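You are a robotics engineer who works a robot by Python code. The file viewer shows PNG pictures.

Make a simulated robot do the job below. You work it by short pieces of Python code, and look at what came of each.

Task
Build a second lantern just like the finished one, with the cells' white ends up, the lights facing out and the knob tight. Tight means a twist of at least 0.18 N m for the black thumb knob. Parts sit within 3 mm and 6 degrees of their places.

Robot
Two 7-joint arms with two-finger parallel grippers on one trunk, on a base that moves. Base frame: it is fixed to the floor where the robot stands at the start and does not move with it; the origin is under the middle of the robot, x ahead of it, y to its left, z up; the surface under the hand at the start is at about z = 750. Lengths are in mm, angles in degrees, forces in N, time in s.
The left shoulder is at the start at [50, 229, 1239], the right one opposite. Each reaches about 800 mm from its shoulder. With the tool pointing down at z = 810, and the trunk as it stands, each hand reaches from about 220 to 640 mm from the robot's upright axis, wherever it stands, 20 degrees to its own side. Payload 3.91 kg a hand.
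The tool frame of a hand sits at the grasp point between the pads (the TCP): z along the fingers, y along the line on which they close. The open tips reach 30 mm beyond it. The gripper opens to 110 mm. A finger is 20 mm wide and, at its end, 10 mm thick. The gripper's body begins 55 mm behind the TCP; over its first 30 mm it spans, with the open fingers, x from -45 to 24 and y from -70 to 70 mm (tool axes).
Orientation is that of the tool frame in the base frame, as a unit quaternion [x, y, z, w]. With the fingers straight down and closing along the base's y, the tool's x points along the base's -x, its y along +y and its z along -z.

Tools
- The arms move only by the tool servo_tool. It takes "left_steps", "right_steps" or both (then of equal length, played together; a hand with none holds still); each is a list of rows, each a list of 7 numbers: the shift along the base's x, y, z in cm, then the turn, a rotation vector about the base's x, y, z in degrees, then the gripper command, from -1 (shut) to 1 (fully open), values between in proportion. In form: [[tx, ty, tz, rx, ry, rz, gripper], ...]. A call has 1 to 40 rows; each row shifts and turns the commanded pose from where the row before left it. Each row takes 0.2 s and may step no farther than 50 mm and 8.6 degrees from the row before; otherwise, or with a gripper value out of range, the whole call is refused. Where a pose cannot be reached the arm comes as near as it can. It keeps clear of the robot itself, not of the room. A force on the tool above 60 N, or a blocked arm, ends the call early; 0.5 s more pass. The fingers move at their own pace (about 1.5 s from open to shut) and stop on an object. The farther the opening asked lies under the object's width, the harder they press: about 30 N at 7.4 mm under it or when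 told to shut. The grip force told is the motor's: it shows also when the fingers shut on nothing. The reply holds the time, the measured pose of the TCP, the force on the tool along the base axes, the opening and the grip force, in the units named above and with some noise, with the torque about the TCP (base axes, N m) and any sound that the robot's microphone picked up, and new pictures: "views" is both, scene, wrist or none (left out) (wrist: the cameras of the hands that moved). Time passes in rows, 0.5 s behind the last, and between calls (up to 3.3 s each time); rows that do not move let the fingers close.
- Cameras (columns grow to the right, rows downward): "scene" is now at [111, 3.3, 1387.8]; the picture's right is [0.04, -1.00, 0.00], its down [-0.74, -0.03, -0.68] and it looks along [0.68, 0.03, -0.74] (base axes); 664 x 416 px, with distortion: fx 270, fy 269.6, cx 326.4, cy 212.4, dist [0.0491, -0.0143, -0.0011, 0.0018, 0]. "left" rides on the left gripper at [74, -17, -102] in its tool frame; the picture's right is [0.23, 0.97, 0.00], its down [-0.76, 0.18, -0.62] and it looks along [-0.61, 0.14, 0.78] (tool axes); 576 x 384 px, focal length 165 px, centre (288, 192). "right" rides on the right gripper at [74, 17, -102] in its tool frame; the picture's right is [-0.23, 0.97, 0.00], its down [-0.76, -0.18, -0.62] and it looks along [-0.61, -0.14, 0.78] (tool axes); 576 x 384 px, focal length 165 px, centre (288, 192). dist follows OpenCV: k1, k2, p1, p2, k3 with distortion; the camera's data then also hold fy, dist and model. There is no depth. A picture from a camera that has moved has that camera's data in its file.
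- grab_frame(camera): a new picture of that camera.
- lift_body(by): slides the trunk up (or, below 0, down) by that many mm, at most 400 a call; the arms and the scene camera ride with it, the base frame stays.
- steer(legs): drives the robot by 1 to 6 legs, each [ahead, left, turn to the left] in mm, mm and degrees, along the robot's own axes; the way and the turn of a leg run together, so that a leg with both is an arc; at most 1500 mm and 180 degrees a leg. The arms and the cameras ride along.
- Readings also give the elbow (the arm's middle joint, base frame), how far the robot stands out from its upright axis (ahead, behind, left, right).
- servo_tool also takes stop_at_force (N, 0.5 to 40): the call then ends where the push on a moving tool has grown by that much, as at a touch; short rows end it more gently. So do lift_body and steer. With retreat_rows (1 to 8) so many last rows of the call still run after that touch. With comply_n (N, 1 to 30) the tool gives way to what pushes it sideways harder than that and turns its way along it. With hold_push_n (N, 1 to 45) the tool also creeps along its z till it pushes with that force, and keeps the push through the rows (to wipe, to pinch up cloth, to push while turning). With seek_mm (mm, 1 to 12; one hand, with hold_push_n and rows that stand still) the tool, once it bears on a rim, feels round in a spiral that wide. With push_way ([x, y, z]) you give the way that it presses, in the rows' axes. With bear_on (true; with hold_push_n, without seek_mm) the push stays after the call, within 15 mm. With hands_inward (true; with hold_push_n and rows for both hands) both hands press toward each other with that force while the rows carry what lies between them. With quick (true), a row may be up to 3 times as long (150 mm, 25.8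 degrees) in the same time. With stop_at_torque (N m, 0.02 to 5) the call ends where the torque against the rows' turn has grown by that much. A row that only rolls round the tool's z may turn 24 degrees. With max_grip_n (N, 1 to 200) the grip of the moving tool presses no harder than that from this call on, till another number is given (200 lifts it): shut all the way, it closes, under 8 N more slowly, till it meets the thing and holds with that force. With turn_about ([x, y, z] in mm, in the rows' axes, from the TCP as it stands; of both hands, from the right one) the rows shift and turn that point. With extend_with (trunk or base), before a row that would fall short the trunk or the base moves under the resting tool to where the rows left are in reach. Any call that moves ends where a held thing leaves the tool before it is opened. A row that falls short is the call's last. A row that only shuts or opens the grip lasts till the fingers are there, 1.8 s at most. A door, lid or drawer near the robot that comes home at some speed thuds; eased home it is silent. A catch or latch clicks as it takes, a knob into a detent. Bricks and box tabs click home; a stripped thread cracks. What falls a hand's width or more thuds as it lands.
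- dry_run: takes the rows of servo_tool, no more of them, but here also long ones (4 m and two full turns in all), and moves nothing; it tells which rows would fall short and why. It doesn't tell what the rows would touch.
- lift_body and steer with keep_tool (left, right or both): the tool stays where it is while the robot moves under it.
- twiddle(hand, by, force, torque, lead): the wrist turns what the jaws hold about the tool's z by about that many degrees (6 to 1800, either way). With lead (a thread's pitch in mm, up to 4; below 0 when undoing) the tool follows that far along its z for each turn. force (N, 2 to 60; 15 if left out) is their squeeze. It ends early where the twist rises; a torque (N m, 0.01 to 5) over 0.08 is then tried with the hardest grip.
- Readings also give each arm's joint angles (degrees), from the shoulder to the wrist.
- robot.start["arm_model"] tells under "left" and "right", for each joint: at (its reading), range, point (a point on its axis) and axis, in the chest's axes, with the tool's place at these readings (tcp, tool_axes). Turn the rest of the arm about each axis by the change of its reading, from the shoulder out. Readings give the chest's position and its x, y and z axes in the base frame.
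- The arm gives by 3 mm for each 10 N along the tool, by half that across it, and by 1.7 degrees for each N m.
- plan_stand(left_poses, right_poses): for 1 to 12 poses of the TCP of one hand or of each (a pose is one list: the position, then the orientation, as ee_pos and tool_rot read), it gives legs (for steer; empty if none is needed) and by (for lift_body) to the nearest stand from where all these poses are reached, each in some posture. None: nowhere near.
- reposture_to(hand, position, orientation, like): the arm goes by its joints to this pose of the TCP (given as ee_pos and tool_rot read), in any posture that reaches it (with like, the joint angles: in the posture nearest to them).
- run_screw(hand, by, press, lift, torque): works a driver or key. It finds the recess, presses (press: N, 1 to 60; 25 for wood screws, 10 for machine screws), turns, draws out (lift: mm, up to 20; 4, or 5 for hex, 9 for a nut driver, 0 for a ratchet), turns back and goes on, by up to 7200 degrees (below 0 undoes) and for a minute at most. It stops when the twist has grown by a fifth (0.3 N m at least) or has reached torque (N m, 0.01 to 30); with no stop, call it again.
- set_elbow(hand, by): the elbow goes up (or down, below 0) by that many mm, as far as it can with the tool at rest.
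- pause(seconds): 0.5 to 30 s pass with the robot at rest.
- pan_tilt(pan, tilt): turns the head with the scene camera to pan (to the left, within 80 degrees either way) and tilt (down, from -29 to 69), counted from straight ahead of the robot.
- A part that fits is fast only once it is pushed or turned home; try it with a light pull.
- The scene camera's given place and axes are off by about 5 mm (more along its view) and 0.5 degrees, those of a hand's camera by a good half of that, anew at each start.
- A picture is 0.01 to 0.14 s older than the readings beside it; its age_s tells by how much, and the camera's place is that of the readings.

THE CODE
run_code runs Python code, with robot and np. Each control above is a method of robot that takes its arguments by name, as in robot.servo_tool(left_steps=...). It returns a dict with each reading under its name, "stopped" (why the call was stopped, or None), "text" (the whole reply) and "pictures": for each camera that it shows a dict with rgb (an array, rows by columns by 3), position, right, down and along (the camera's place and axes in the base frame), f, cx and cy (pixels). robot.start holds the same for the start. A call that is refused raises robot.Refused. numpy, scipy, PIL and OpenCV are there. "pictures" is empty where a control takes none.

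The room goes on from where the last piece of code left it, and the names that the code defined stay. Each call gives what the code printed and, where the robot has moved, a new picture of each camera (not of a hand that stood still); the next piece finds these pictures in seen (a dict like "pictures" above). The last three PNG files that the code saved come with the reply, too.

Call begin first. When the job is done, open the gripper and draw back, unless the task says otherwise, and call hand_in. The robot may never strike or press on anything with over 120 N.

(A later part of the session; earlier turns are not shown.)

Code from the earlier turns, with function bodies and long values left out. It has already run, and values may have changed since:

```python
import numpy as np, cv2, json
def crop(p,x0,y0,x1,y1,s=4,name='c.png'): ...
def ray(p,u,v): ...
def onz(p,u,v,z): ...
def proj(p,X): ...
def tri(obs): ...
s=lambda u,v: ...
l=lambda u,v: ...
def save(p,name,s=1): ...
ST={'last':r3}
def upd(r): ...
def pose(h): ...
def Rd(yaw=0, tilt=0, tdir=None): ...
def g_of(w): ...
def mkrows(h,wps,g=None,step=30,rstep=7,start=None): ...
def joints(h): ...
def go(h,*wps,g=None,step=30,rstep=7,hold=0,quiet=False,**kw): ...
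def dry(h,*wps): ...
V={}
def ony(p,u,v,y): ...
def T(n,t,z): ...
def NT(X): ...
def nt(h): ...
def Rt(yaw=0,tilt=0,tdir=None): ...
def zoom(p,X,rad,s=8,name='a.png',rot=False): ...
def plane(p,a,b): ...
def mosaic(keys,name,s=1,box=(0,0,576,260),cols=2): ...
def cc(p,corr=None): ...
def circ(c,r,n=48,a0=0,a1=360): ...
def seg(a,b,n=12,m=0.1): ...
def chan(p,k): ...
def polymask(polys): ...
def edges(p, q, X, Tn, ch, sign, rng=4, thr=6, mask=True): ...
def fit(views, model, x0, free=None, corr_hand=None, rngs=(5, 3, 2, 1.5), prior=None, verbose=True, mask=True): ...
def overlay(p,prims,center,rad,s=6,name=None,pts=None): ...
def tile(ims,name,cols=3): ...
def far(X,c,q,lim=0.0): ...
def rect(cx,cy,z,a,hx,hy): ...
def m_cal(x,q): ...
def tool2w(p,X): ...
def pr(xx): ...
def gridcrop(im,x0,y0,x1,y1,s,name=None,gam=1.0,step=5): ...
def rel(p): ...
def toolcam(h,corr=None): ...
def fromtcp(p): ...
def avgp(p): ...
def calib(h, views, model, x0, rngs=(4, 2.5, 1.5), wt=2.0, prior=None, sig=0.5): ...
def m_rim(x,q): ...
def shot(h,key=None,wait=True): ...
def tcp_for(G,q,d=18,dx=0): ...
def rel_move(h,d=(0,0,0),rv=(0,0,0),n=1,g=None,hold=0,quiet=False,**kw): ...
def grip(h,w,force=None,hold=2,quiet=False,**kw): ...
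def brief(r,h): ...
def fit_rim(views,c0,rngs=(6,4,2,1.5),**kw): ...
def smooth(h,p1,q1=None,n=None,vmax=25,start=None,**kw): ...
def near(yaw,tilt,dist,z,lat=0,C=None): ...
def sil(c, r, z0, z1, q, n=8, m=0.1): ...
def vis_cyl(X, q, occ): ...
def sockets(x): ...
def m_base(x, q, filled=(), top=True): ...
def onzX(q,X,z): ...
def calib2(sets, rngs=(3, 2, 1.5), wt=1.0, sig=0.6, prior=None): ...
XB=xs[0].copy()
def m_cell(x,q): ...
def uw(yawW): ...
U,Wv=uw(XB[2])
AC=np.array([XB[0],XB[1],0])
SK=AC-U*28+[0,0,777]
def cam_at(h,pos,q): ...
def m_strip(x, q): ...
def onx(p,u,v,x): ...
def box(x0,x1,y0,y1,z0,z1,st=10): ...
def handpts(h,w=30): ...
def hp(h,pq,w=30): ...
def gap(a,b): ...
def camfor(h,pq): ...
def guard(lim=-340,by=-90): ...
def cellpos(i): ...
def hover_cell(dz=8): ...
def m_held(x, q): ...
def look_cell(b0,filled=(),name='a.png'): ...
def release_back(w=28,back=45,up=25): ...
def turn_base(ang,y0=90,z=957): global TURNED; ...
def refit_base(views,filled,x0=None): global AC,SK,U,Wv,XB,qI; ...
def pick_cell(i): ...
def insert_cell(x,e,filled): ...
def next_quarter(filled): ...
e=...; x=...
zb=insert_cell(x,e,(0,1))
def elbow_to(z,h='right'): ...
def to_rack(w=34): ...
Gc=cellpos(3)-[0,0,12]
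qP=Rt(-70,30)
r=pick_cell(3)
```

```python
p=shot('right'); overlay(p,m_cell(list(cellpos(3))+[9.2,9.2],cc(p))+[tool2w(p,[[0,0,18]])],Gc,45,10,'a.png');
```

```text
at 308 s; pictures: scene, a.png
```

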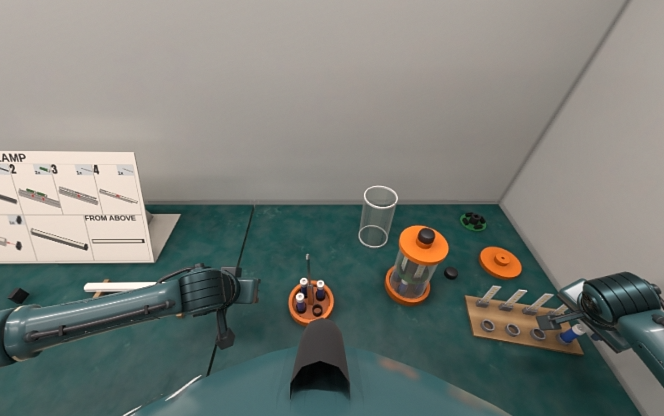

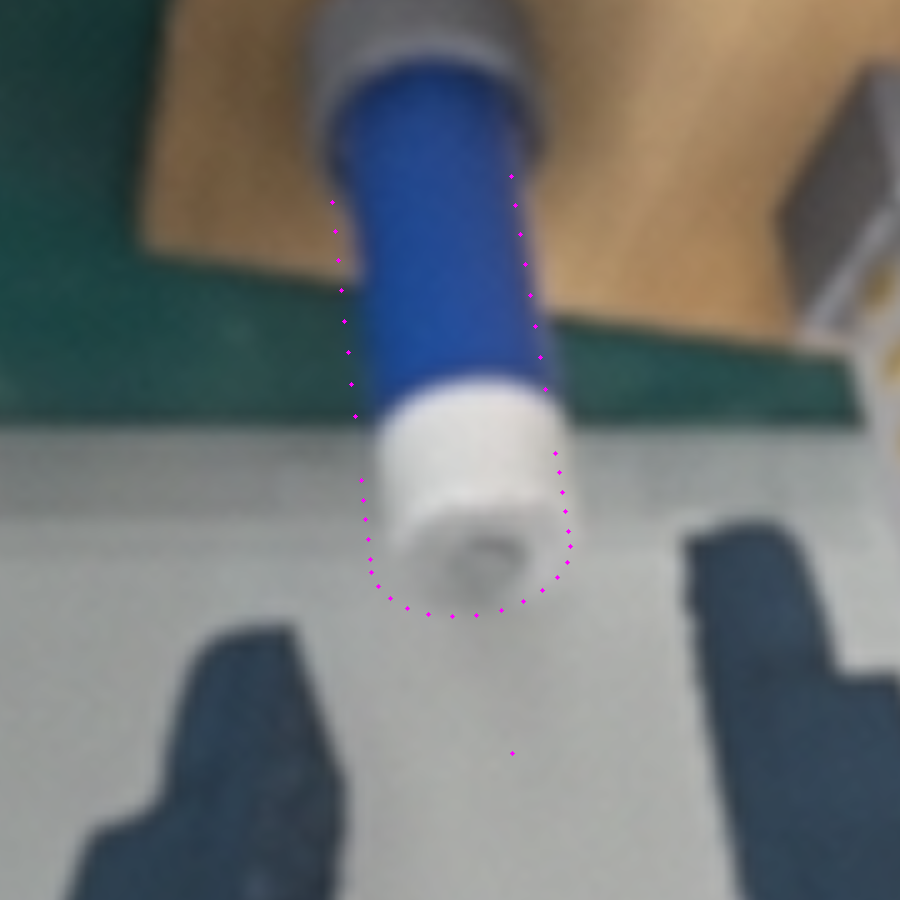

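```python
r=go('right',(tcp_for(Gc+qP.apply([0,1.2,0]),qP),qP),step=8,stop_at_force=5,hold=1); assert not r['stopped']
r=grip('right',0,force=25,hold=1); assert 15<r['right_grip_width']<19
r=rel_move('right',(0,0,30),n=10,stop_at_force=8); assert not r['stopped']
r=rel_move('right',(0,0,55),n=3)
r=go('right',(T(440,-280,915),qP))
r=hover_cell(); x,e=look_cell(SK+[0,0,9],(0,1,3))
```

```text
right t 309.8 NT [ 454.2 -365.   824.6] z [0.313, -0.391, -0.865] yawT -70.0 F [1.0, 0.0, -0.1] M [0.0, 0.0, -0.02] w 33.9 gf 0.1 elb [ 119.5 -276.6 1007.4] 
right t 311.0 NT [ 454.5 -365.   824.7] z [0.305, -0.395, -0.867] yawT -70.1 F [-0.8, 0.2, -0.3] M [0.0, -0.08, 0.0] w 17.1 gf 20.3 elb [ 122.9 -277.6 1006.7] 
right t 313.5 NT [ 455.7 -364.   852.8] z [0.305, -0.395, -0.867] yawT -70.1 F [-0.6, 0.0, -0.6] M [0.0, 0.03, 0.01] w 17.1 gf 20.2 elb [ 124.2 -286.9 1016.2] 
right t 314.6 NT [ 453.3 -364.1  908.6] z [0.303, -0.395, -0.867] yawT -70.3 F [-0.2, -0.2, -0.5] M [-0.02, 0.04, -0.01] w 17.1 gf 20.0 elb [ 123.3 -302.1 1031.2] 
right t 315.6 NT [ 440.1 -280.4  913.7] z [0.316, -0.394, -0.863] yawT -70.0 F [1.4, -0.1, -0.8] M [0.02, -0.05, 0.03] w 17.1 gf 20.4 elb [ 132.2 -283.2 1010.7] 
right t 321.0 NT [504.6 167.1 855. ] z [0.303, 0.394, -0.868] yawT 34.2 F [0.2, 0.2, -0.5] M [-0.03, -0.01, 0.03] w 17.1 gf 20.4 elb [ 279.4 -140.2  957.6] 
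n/med: [(18, 0.12), (24, 0.51)]
view shifts [array([ 1.26, -0.13, -1.07]), array([0.41, 0.1 , 0.04])] cell bottom - socket: U -1.51 W 0.93 z 12.25 lean [-0.17  0.24]
at 321 s; pictures: scene, right, a.png
```

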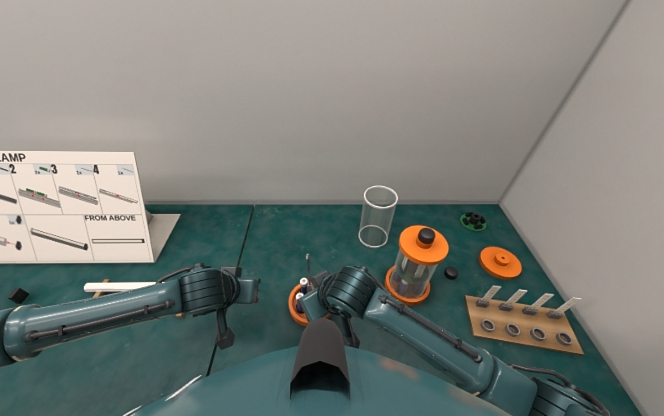

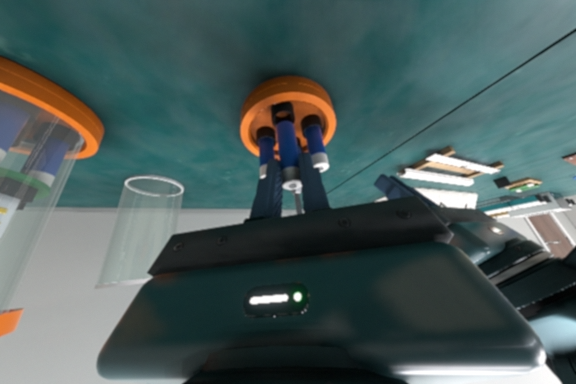

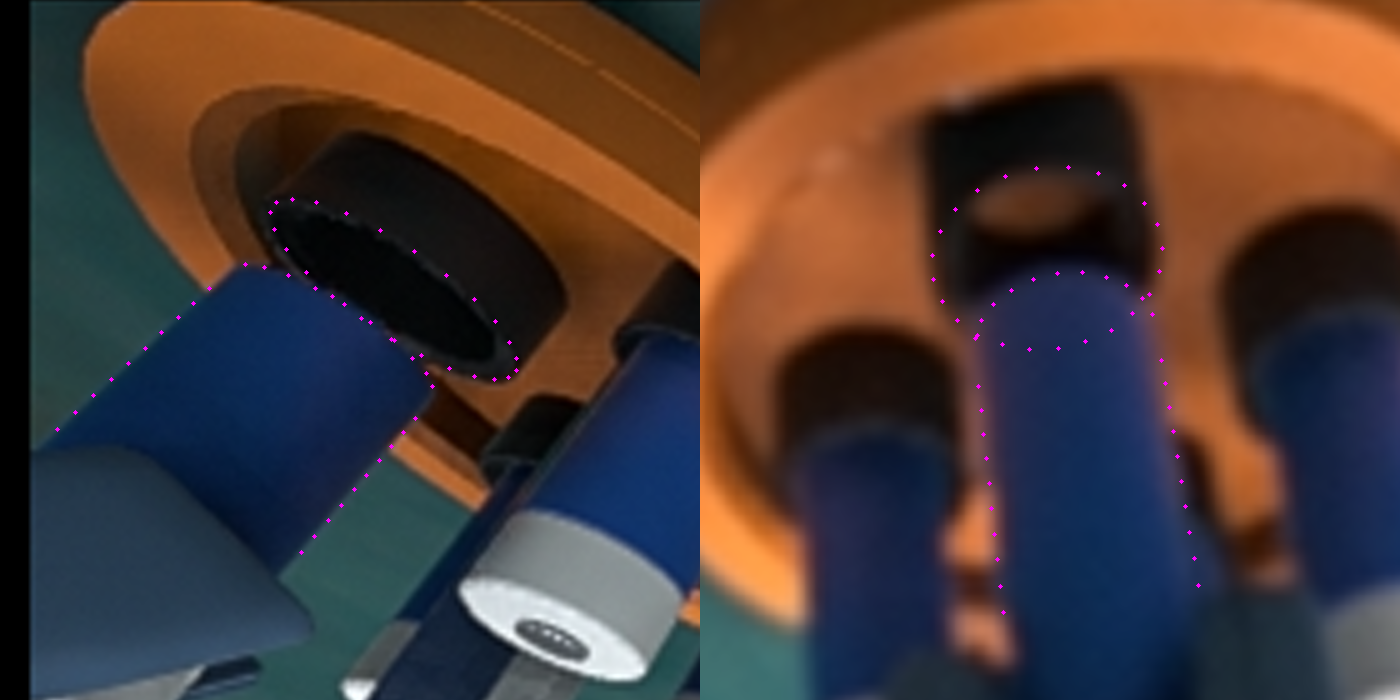

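```python
zb=insert_cell(x,e,(0,1,3)); assert zb<765
r=release_back(w=26)
pr_=shot('right','F4r'); pl=shot('left','F4l',wait=False)
tops=[circ(s_+[0,0,50.5],9.1,24)[0] for s_ in sockets(XB)]
tile([overlay(p,tops,AC+[0,0,800],r_,s_) for p,r_,s_ in zip((pl,pr_),(100,50),(4,8))],'c.png',2)
```

```text
n/med: [(17, 0.1), (23, 0.39)]
view shifts [array([ 1.23, -0.15, -1.01]), array([ 1.27, -0.93,  0.39])] cell bottom - socket: U 0.63 W -0.22 z 5.33 lean [-0.28 -0.19]
right t 327.4 NT [507.1 166.  827.6] z [0.303, 0.394, -0.868] yawT 34.2 F [-1.4, -0.4, 0.4] M [0.02, 0.04, 0.0] w 17.1 gf 20.5 elb [ 272.9 -140.2  955.3] STOP stopped in row 19 (right hand): the force on the tool changed by as much as was asked; the commanded pose now lies on the row's line, as far along as the tool got
cell bottom z 762.1318725372978
right t 331.8 NT [487.6 153.2 891.5] z [0.303, 0.394, -0.868] yawT 34.2 F [0.1, -1.1, 0.5] M [0.01, -0.02, -0.01] w 25.9 gf 0.1 elb [ 278.  -152.1  959.1]
at 332 s; pictures: scene, right, a.png, b.png, c.png
```

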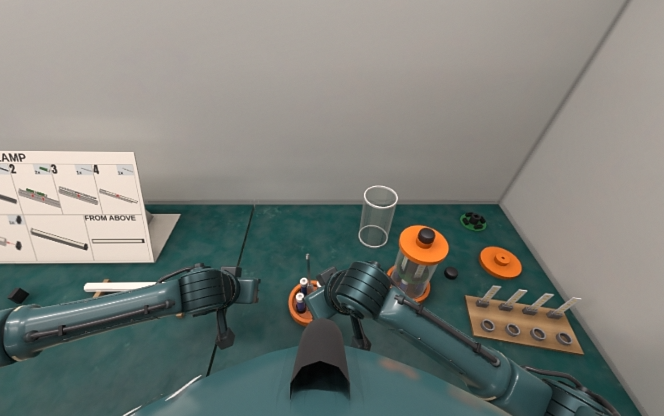

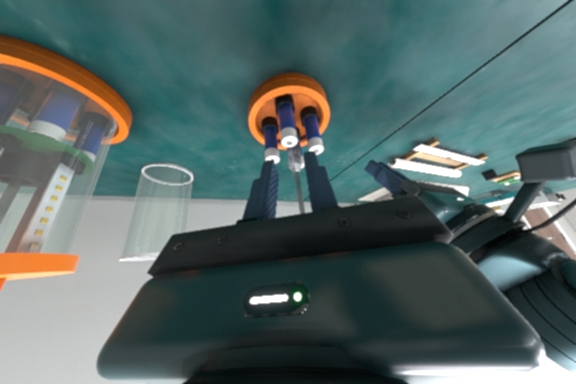

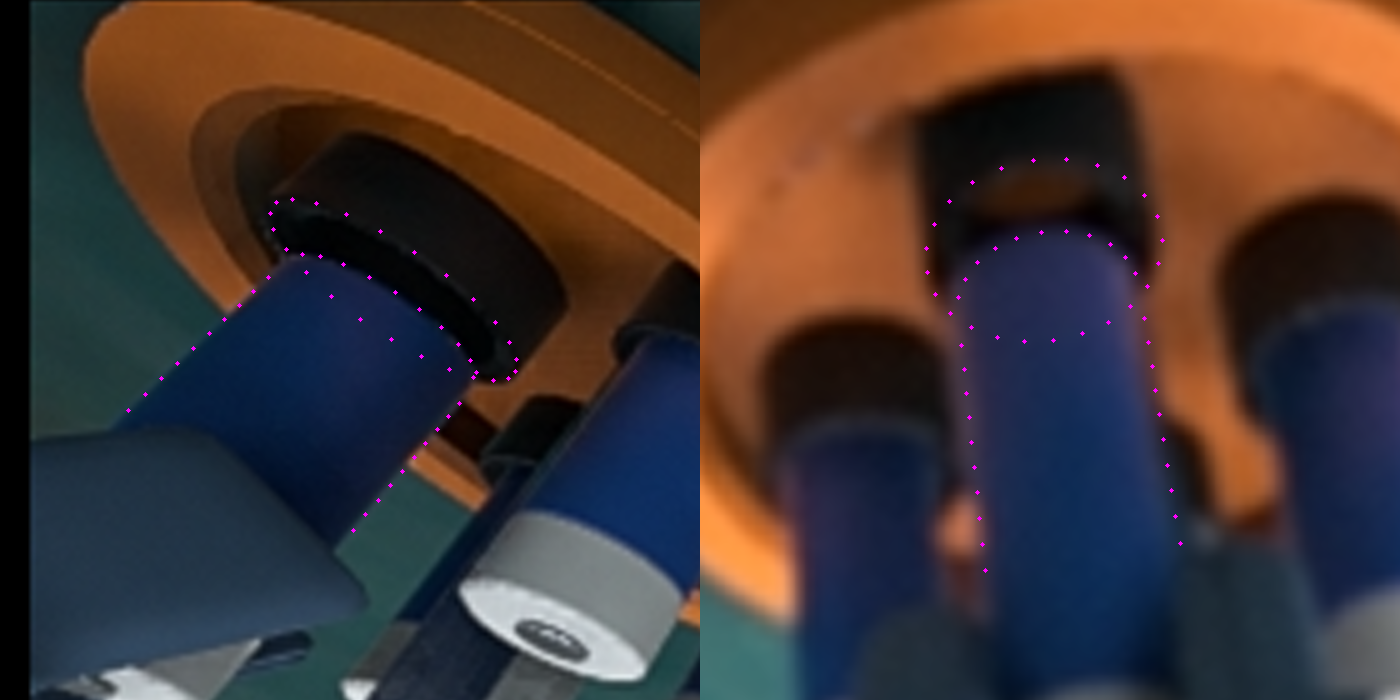

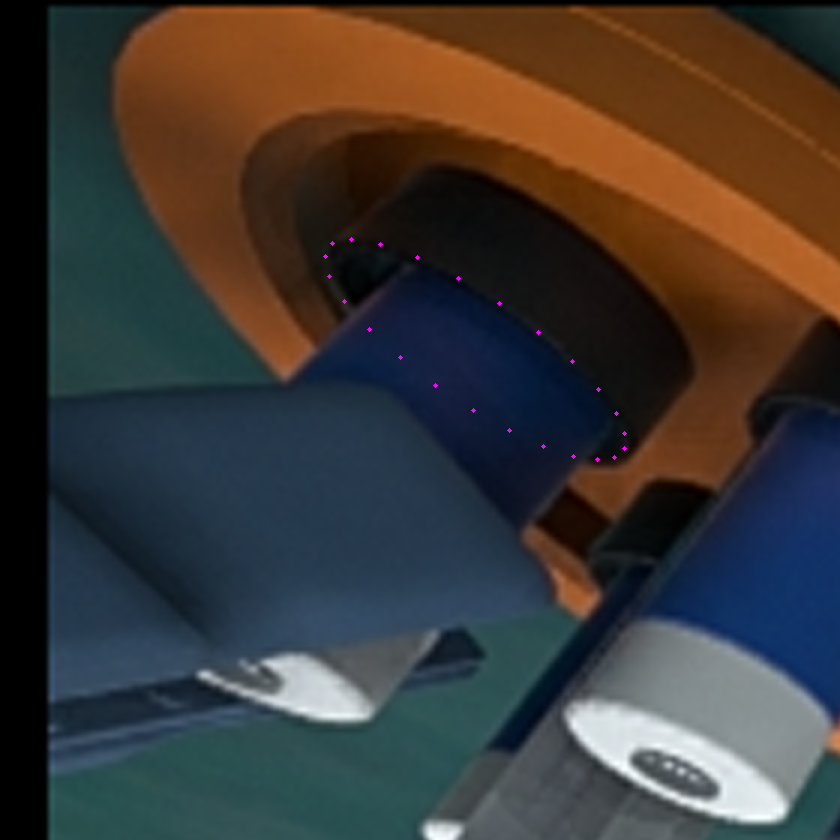

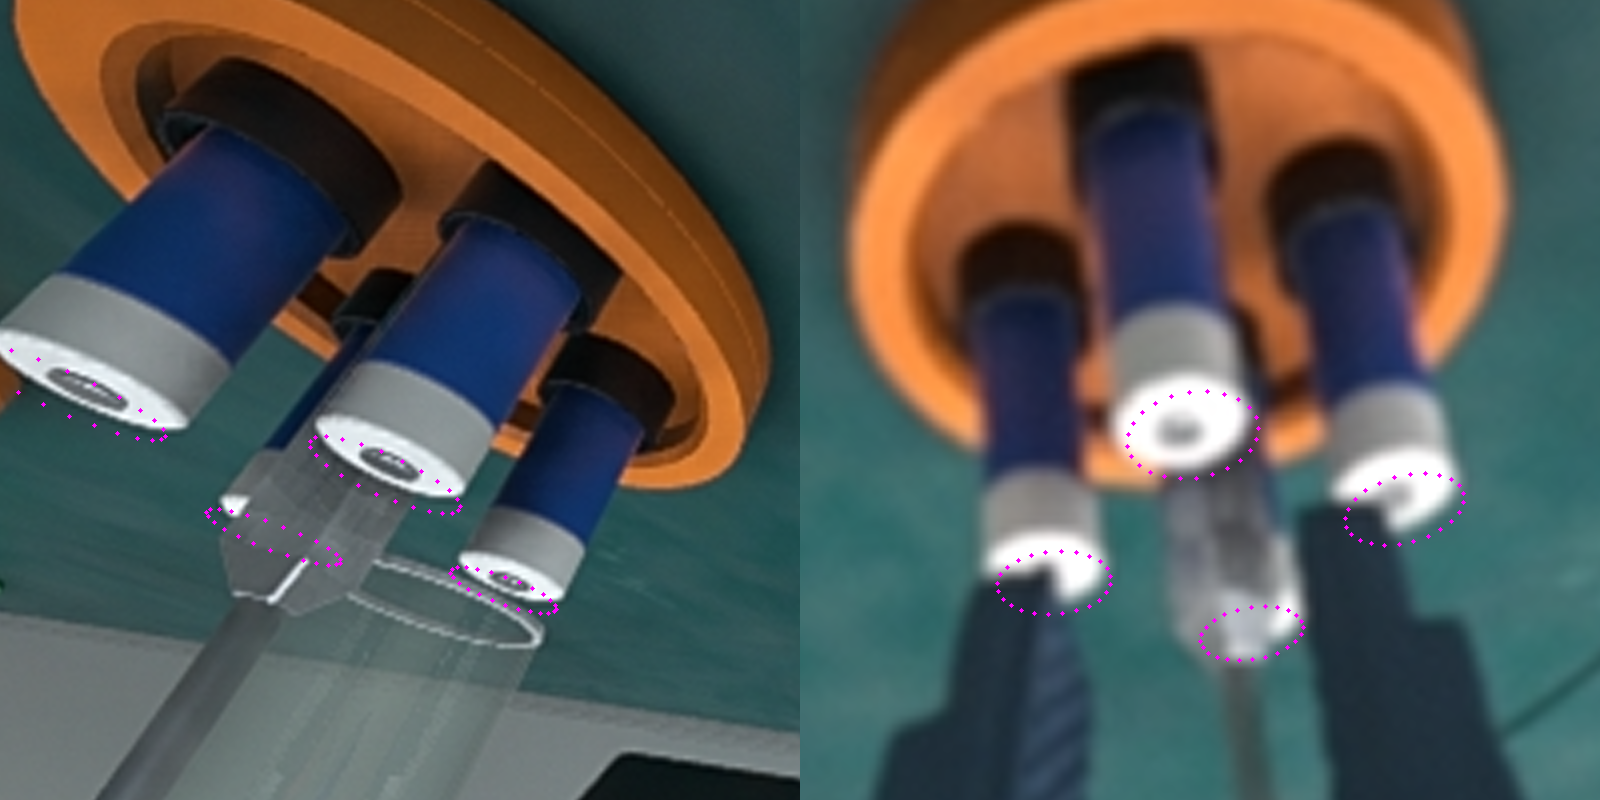

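```python
for k in V:
    if V[k].get('hand'): avgp(V[k])
gk=['R4','R5','R6','P1','P2','C2','C7','K1']
def m_disc(x,q):
    X,Tn=circ(x[:3],x[3],48); return [(X,Tn,'GB',1,8,~far(X,x[:3],q,0.4))]
g0=T(817,-318,753)
xg=fit([V[k] for k in gk],m_disc,list(g0)+[36],rngs=(6,4,2.5,1.5)); print(xg,NT(xg[:3]))
def gz(p,X,rad,s,gam=0.5):
    u,v=proj(cc(p),X)[0]; x0=int(round(u-rad));y0=int(round(v-rad)); return gridcrop(p['rgb'],x0,y0,x0+2*rad,y0+2*rad,s,gam=gam)
tile([gz(V[k],xg[:3]+[0,0,8],38,9) for k in ['R5','P2','C7','C2']],'a.png',2)
```

```text
n/med: [(30, 0.32), (30, 0.39), (29, 0.52), (30, 0.26), (30, 0.36), (30, 0.25), (29, 0.19), (14, 0.28)]
[880.43 -44.3  750.17  38.65] [ 820.3 -322.8  750.2]
at 332 s; pictures: a.png
```

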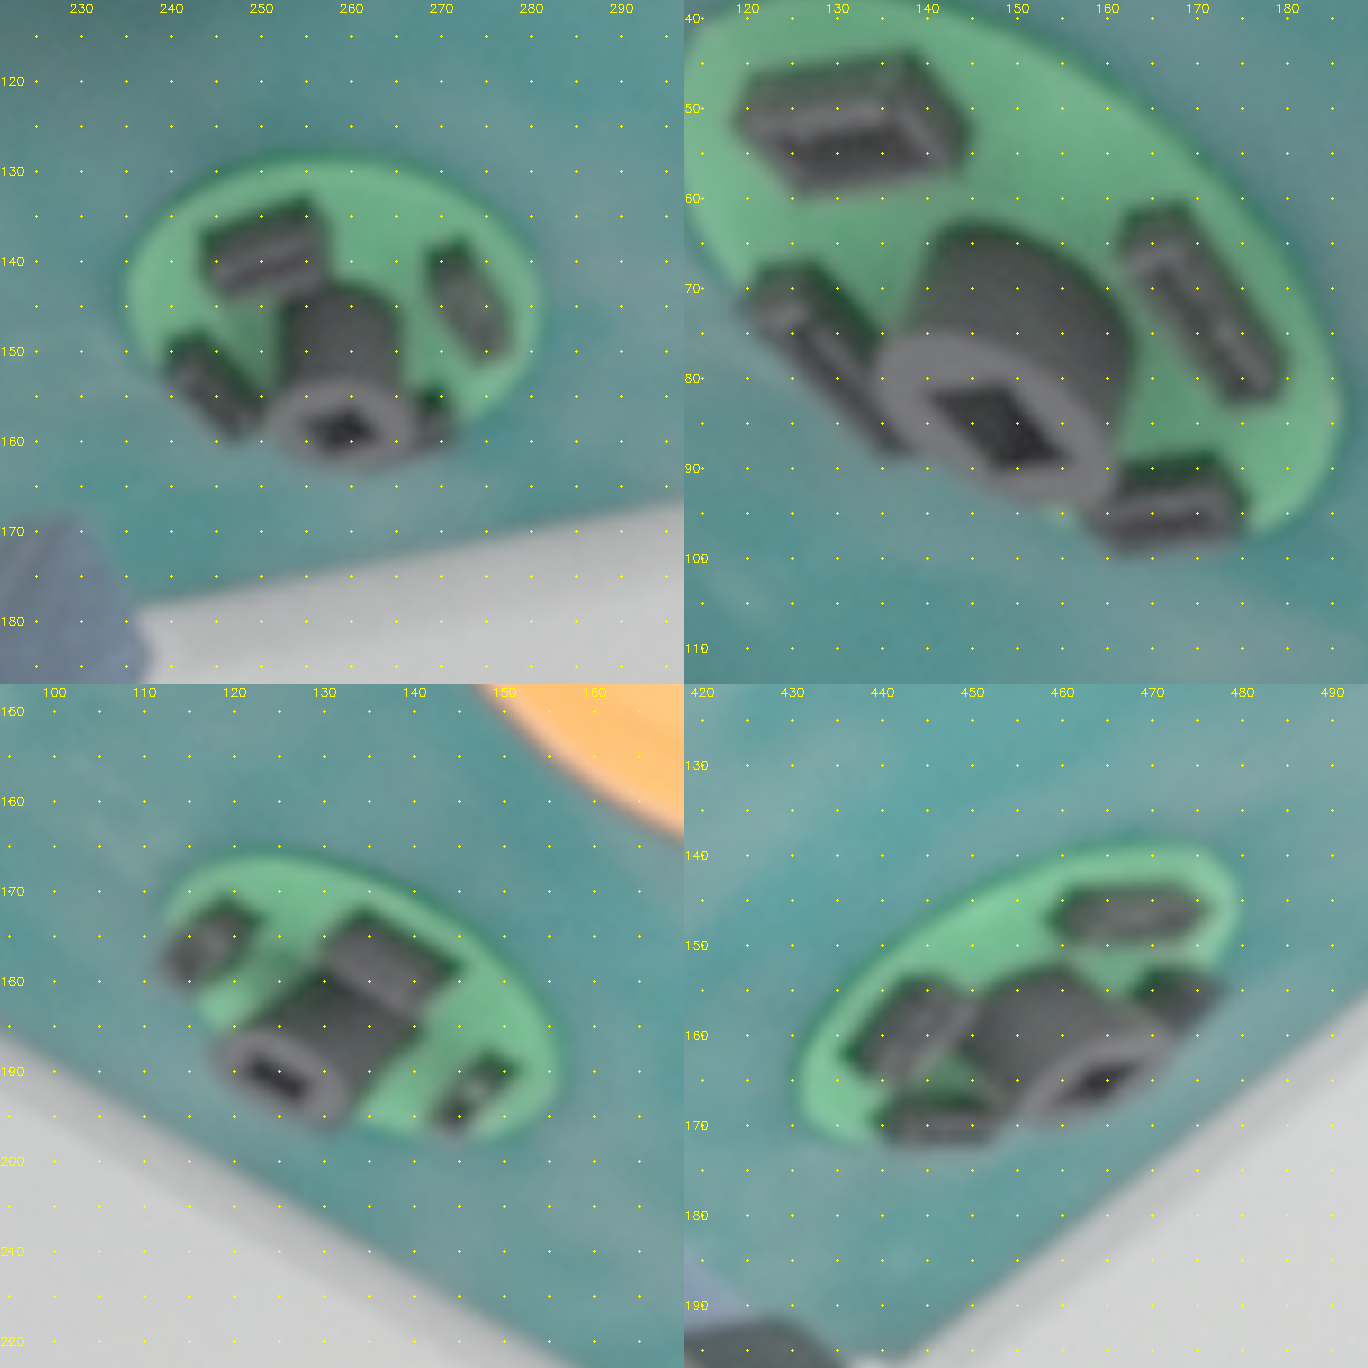

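```python
def box_sil(c,u,w,hu,hw,z0,z1,q,n=5):
    # silhouette edges of an upright box, directed so that the box is 'inside'
    o=q['position']; c=np.array([c[0],c[1],0.])
    k=[c+u*hu-w*hw,c+u*hu+w*hw,c-u*hu+w*hw,c-u*hu-w*hw]; nr=[u,w,-u,-w]
    fr=[(o-k[i])@nr[i]>0 for i in range(4)]; out=[]
    for i in range(4):
        a,b=k[i],k[(i+1)%4]
        z=z0 if fr[i] else z1
        out.append(seg(a+[0,0,z],b+[0,0,z],n,0.2)+(np.ones(n,bool),))
        f0,f1=fr[i],fr[(i+1)%4]
        X,Tn=seg(b+[0,0,z0],b+[0,0,z1],3,0.25)
        out.append((X,Tn if f0 else -Tn,np.full(3,f0!=f1)))
    return out
def m_board(x,q,disc=True):
    # cx,cy,ztop,ang, R, rh,hh, rs,hl,ht,hs
    c=np.array([x[0],x[1],x[2]]); out=[]
    occ=[(c,x[5]+1.5,x[2],x[2]+x[6]+1)]
    sl=[c+uw(x[3]+90*i)[0]*x[7] for i in range(4)]
    allocc=occ+[(s_,x[8]*0.9,x[2],x[2]+x[10]+1) for s_ in sl]
    if disc:
        X,Tn=circ(c,x[4],48); out.append((X,Tn,'G',1,6,vis_cyl(X,q,allocc)))
    ct=c+[0,0,x[6]]
    X,Tn=circ(ct,x[5],24); out.append((X,Tn,'G',-1,6,far(X,ct,q,0)))
    X,Tn=circ(c,x[5],24); out.append((X,Tn,'G',-1,6,~far(X,c,q,0)&vis_cyl(X,q,allocc[1:])))
    for X,Tn in sil(c,x[5],x[2],x[2]+x[6],q,6): out.append((X,Tn,'G',-1,6,vis_cyl(X,q,allocc[1:])))
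    for i in range(4):
        u,w=uw(x[3]+90*i)
        for X,Tn,v in box_sil(sl[i],u,w,x[9],x[8],x[2],x[2]+x[10],q): out.append((X,Tn,'G',-1,8,v&vis_cyl(X,q,occ)))
    return out
print(tri([(cc(V['R5']),259,158.7),(cc(V['P2']),148,85.3),(cc(V['C7']),124.8,190.6),(cc(V['C2']),464.5,165)]))
print(tri([(cc(V['R5']),251.7,140.8),(cc(V['P2']),133,54.8)]))
sl0=tri([(cc(V['R5']),251.7,140.8),(cc(V['P2']),133,54.8)])[0]-xg[:3]; a0=np.degrees(np.arctan2(sl0[1],sl0[0]))%90; print(a0,np.hypot(*sl0[:2]))
XG=fit([V[k] for k in ['R4','R5','R6','P1','P2','C2','C7']],m_board,[xg[0]-1,xg[1],752.5,a0,38,13,24,28,11,4,10],rngs=(4,2.5,1.5)); print(XG,NT(XG[:3]))
tile([overlay(V[k],m_board(XG,cc(V[k])),XG[:3]+[0,0,8],38,9) for k in ['R5','P2','C7','C2']],'a.png',2)
```

```text
(array([880.83, -44.09, 777.16]), [0.6, 0.5, 0.9, 1.4])
(array([855.9 , -54.45, 762.77]), [0.1, 0.1])
22.46929084816199 26.546692628853428
n/med: [(159, 0.32), (147, 0.33), (155, 0.35), (160, 0.21), (152, 0.21), (144, 0.36), (142, 0.21)]
[880.12 -44.5  752.18  25.97  38.42  12.29  21.15  27.04  10.89   4.22  10.72] [ 820.  -322.9  752.2]
at 332 s; pictures: a.png
```

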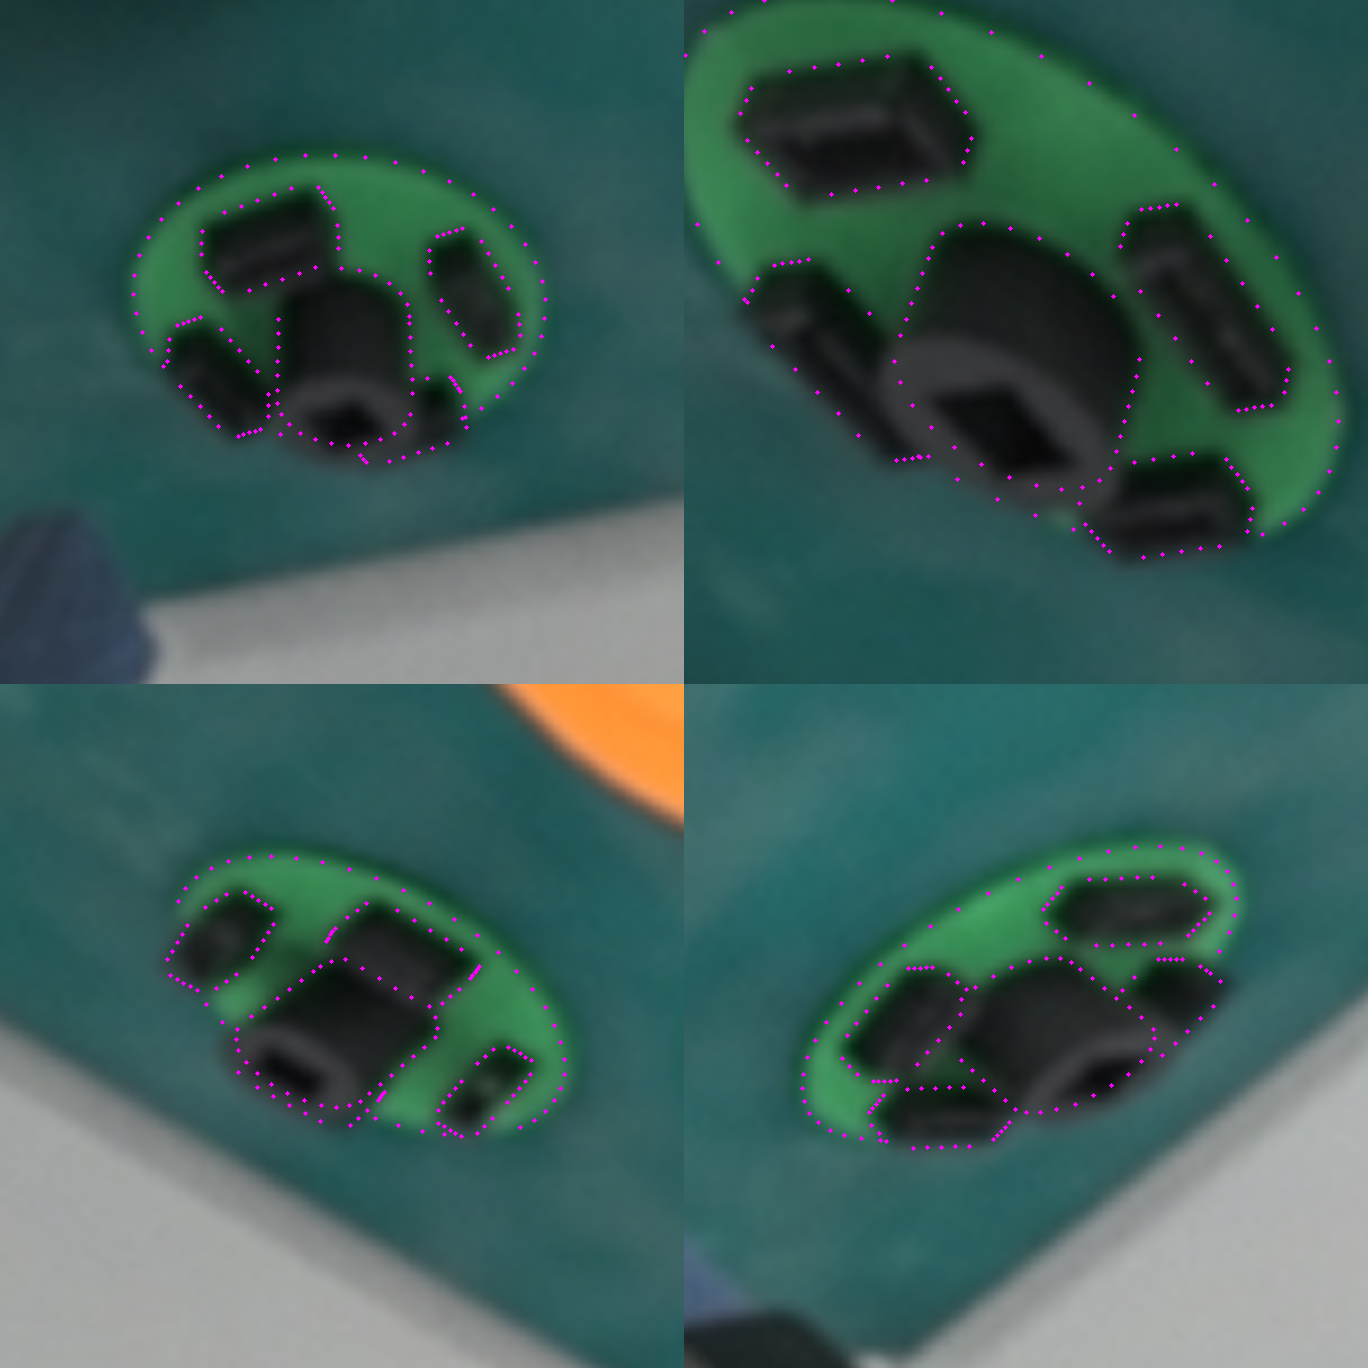

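```python
r=go('left',(T(500,400,950),None),(T(470,480,1150),Rt(-10,25)))
r=go('right',(T(460,130,960),Rt(25,30)),(T(500,60,1100),Rt(0,40)),(T(520,0,1170),Rt(-10,43)),g=g_of(33)); elbow_to(1080)
nt('right')
r=upd(robot.steer(legs=[[20,-90,0]])); print(r['stopped'],NT(r['chest position'])); nt('right')
r=upd(robot.lift_body(by=-100)); print(r['stopped'],NT(r['chest position'])); nt('right'); nt('left')
```

```text
left t 335.3 NT [ 470.2  480.5 1149.6] z [0.422, 0.064, -0.904] yawT -10.1 F [-0.1, 0.6, -0.1] M [-0.02, -0.01, 0.02] w 10.7 gf 0.1 elb [ 179.5  698.  1244.7] 
right t 338.4 NT [ 521.    -0.5 1170. ] z [0.671, 0.099, -0.735] yawT -10.0 F [0.0, -0.1, -0.1] M [0.0, -0.01, 0.0] w 32.9 gf 0.1 elb [ 407.1 -265.8 1223.1] 
elbow [ 411.  -261.3 1217.1] None
right NT tcp [ 521.8    1.3 1170.8] elbow [ 411.  -261.3 1217.1] J [82.7, 40.2, -65.4, 137.2, 55.7, -114.6, 90.2]
stopped in leg 1: the robot was blocked (the scanner: something stands in the base's way); the commanded pose is now the measured one [ 132.5   72.2 1237.3]
right NT tcp [ 539.5  -82.4 1169.5] elbow [ 429.5 -343.7 1213.5] J [82.8, 40.3, -65.4, 137.2, 55.7, -114.6, 90.1]
None [ 132.1   71.6 1137.8]
right NT tcp [ 540.5  -82.7 1070.9] elbow [ 428.8 -345.6 1112.9] J [82.6, 40.3, -65.4, 137.1, 55.5, -114.5, 90.0]
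left NT tcp [ 487.9  397.  1051.1] elbow [ 196.5  611.1 1147.1] J [70.7, 91.0, -50.8, 136.4, 89.7, -83.2, 36.4]
at 345 s; pictures: scene, right, left
```

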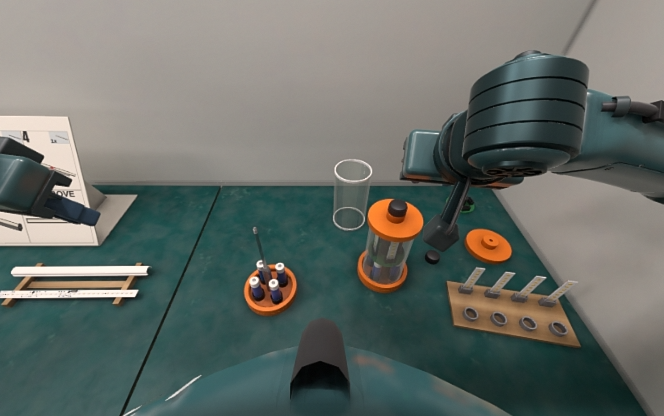

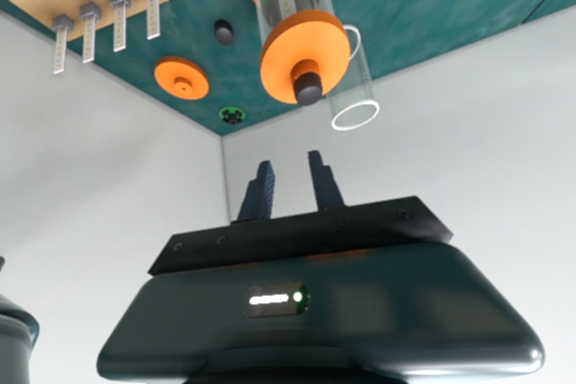

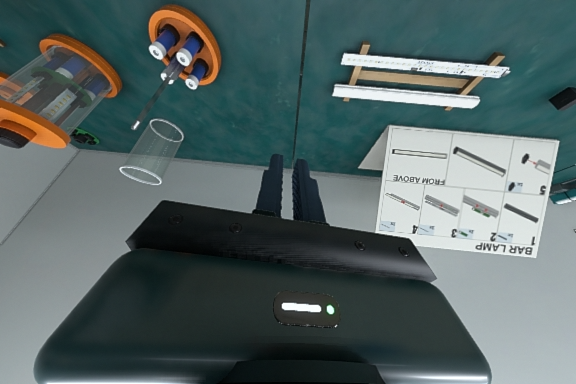

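```python
BC=np.array([XG[0],XG[1],0])
qB=Rd(XG[3]-45,43)
def tcp_corner(C,q): return np.array(C,float)-q.apply([10,0,30])
gB=tcp_corner(BC+[0,0,759],qB); print(NT(gB))
H_=hp('right',(gB,qB),33); print('lowest',H_[:,2].min(),'wall',NT(H_)[:,1].min(),'back',NT(H_)[:,0].max())
W=[(T(680,-100,1070),Rt(-15,43)),(T(740,-220,1020),Rt(-30,43)),(gB+[0,0,130]-qB.apply([0,0,30]),qB),(gB+[0,0,35],qB),(gB,qB)]
dry('right',*W)
for w in W[:3]:
    r=go('right',w,step=25)
    assert not r['stopped'] and NT(r['right_elbow'])[1]>-365
    guard(-335,-60)
nt('right')
p=shot('right','B0'); overlay(p,m_board(XG,cc(p)),XG[:3]+[0,0,8],45,10,'a.png');
```

```text
[ 809.5 -314.9  787.8]
lowest 759.0 wall -367.5 back 848.6
every row is in reach
right t 347.1 NT [ 678.9  -99.3 1068.8] z [0.68, 0.044, -0.732] yawT -14.7 F [0.1, -0.1, -1.4] M [0.02, 0.01, -0.02] w 32.9 gf 0.1 elb [ 435.6 -334.5 1135.8] 
right t 348.9 NT [ 738.2 -219.5 1020. ] z [0.669, -0.136, -0.731] yawT -30.1 F [0.4, -0.8, -0.8] M [-0.01, -0.03, 0.0] w 32.9 gf 0.1 elb [ 412.9 -360.4 1117.9] 
elbow lowered [ 412.9 -360.4 1117.9] [ 417.7 -349.7 1060.7]
right t 351.7 NT [ 794.1 -301.6  938.5] z [0.644, -0.222, -0.732] yawT -37.7 F [0.7, 0.5, 0.0] M [0.06, 0.01, -0.01] w 32.9 gf 0.0 elb [ 414.5 -335.5 1041.6] 
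elbow lowered [ 414.5 -335.5 1041.6] [ 413.3 -294.5  987.1]
right NT tcp [ 793.8 -301.4  938.3] elbow [ 413.3 -294.5  987.1] J [52.8, 28.0, -30.4, 71.8, 9.7, -83.6, 50.4]
at 353 s; pictures: scene, right, a.png
```

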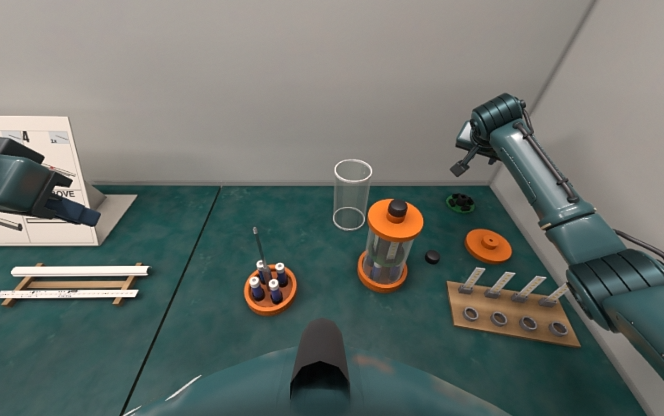

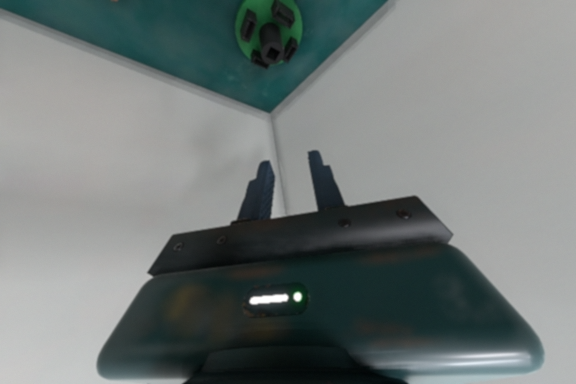

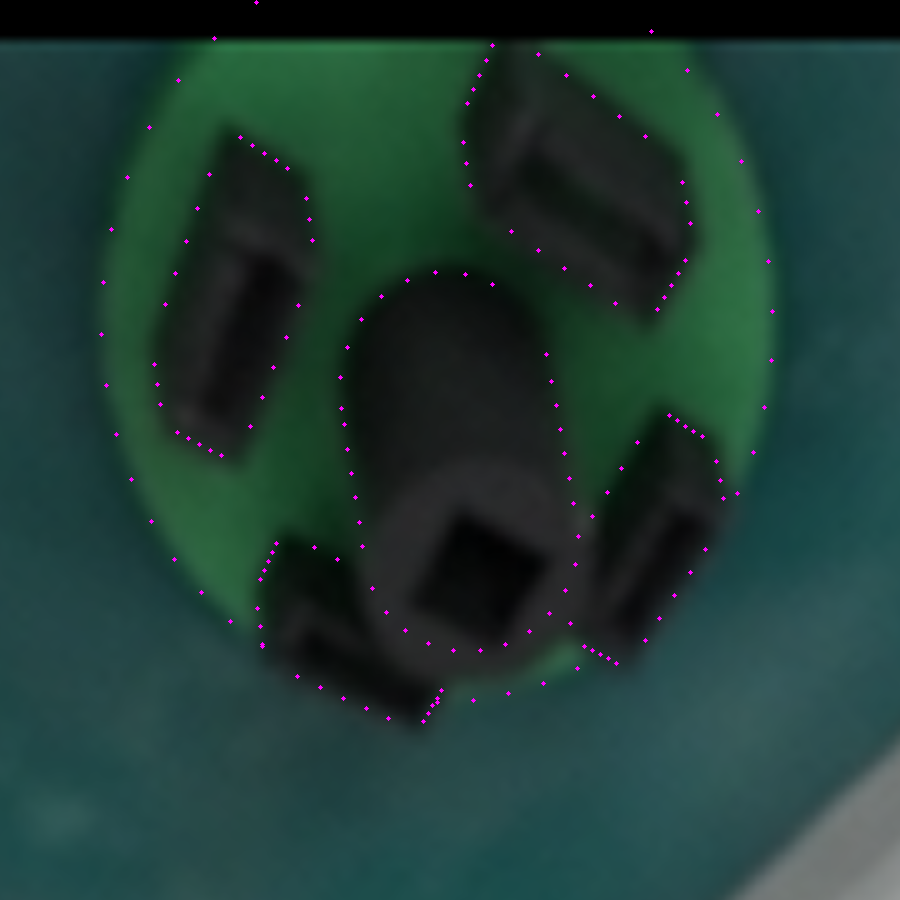

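```python
XG[6]=24.5
r=go('right',(gB+[0,0,75]-qB.apply([0,0,10]),qB),step=15,hold=1)
p1=shot('right','B1')
if r['right_elbow'][2]<975: r=upd(robot.set_elbow(hand='right',by=30)); nt('right')
r=go('right',(gB+[0,0,28],qB),step=12,hold=1)
p2=shot('right','B2')
x=fit([V['B0'],p1,p2],m_board,XG,free=[0,1,3],rngs=(3,2,1.5),mask=False); print(x[:4],x[:4]-XG[:4])
overlay(p2,m_board(x,cc(p2))+[tool2w(p2,[[10,0,30]])],XG[:3]+[0,0,15],55,9,'a.png');
```

```text
right t 354.8 NT [ 805.3 -311.5  870.1] z [0.644, -0.222, -0.732] yawT -37.7 F [0.0, -0.7, 0.3] M [0.02, -0.01, -0.02] w 32.9 gf 0.1 elb [ 408.7 -284.3  969. ] 
right NT tcp [ 805.9 -310.4  870.1] elbow [ 414.1 -307.4  993.2] J [54.7, 31.3, -45.5, 62.5, 16.4, -71.2, 59.8]
right t 357.9 NT [ 808.5 -315.4  814. ] z [0.644, -0.222, -0.732] yawT -37.7 F [-0.1, 0.1, -0.1] M [0.04, -0.02, -0.02] w 32.9 gf 0.0 elb [ 410.5 -292.1  980.1] 
n/med: [(132, 0.63), (130, 0.31), (124, 0.42)]
[880.89 -43.82 752.18  25.88] [ 0.76  0.68  0.   -0.09]
at 358 s; pictures: scene, right, a.png
```

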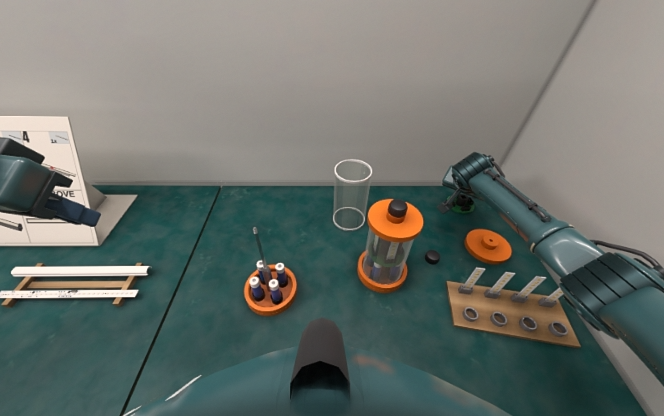

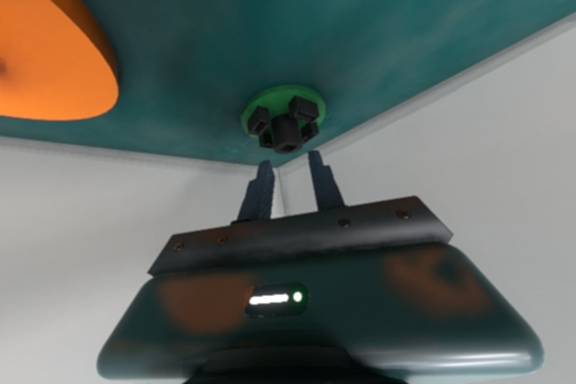

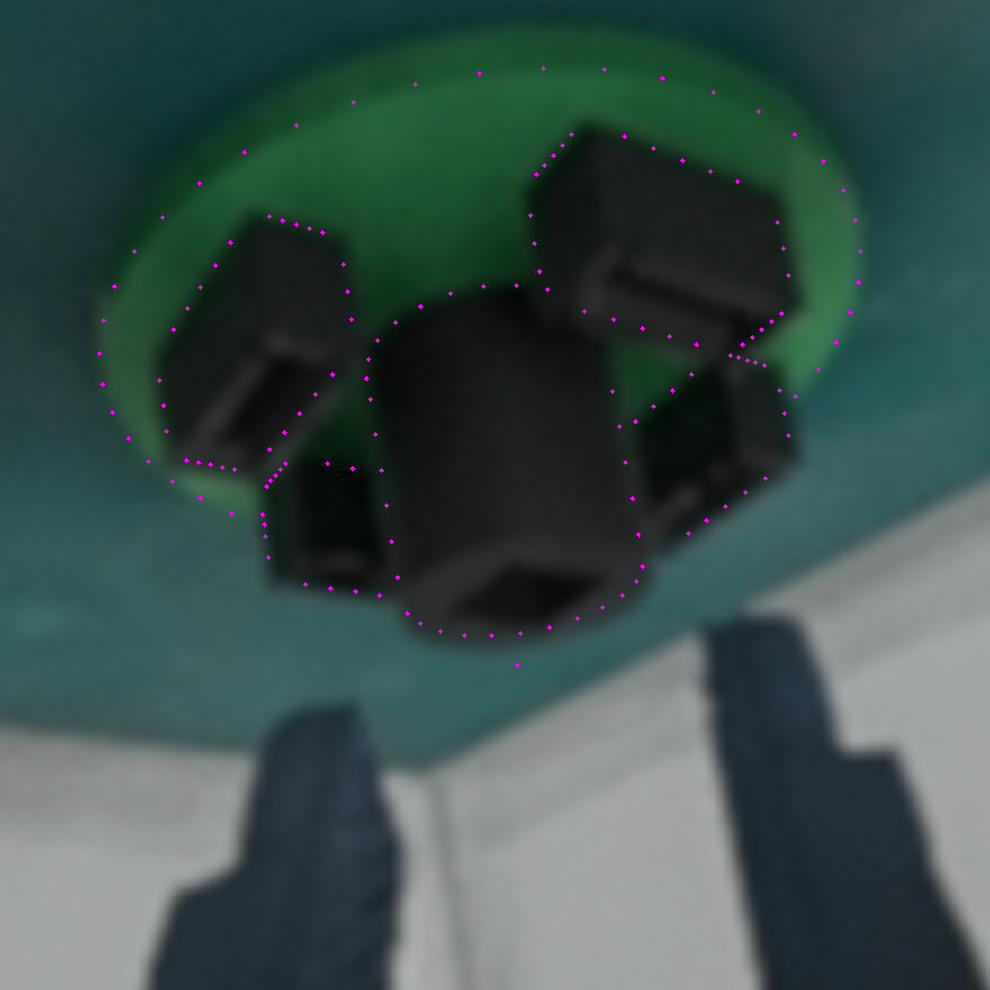

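```python
def m_board2(x,q):
    out=m_board(x,q); cb=np.array([x[0],x[1],x[2]-x[11]]); X,Tn=circ(cb,x[4],48); out.append((X,Tn,'GB',1,5,~far(X,cb,q,-0.5))); return out
XG2=fit([V[k] for k in ['B0','B1','B2','R5','P2','C7','C2']],m_board2,list(x)+[4],rngs=(3,2,1.5),mask=False); print(XG2)
BC=np.array([x[0],x[1],0]); gB=tcp_corner(BC+[0,0,761],qB)
r=go('right',(gB,qB),step=4,stop_at_force=3,hold=2)
p3=shot('right','B3'); overlay(p3,m_board2(XG2,cc(p3))+[tool2w(p3,[[10,0,30]])],XG[:3]+[0,0,15],55,9,'a.png');
```

```text
n/med: [(133, 0.49), (147, 0.41), (139, 0.44), (156, 0.36), (163, 0.25), (154, 0.31), (156, 0.24)]
[880.68 -44.04 752.06  25.98  38.44  12.3   26.15  27.12  10.91   4.31  11.21   2.89]
right t 360.4 NT [ 810.9 -315.6  791.3] z [0.647, -0.224, -0.729] yawT -37.5 F [1.5, -0.9, -0.3] M [0.02, 0.0, -0.02] w 32.9 gf 0.1 elb [ 414.  -280.   972.8]
at 361 s; pictures: scene, right, a.png
```

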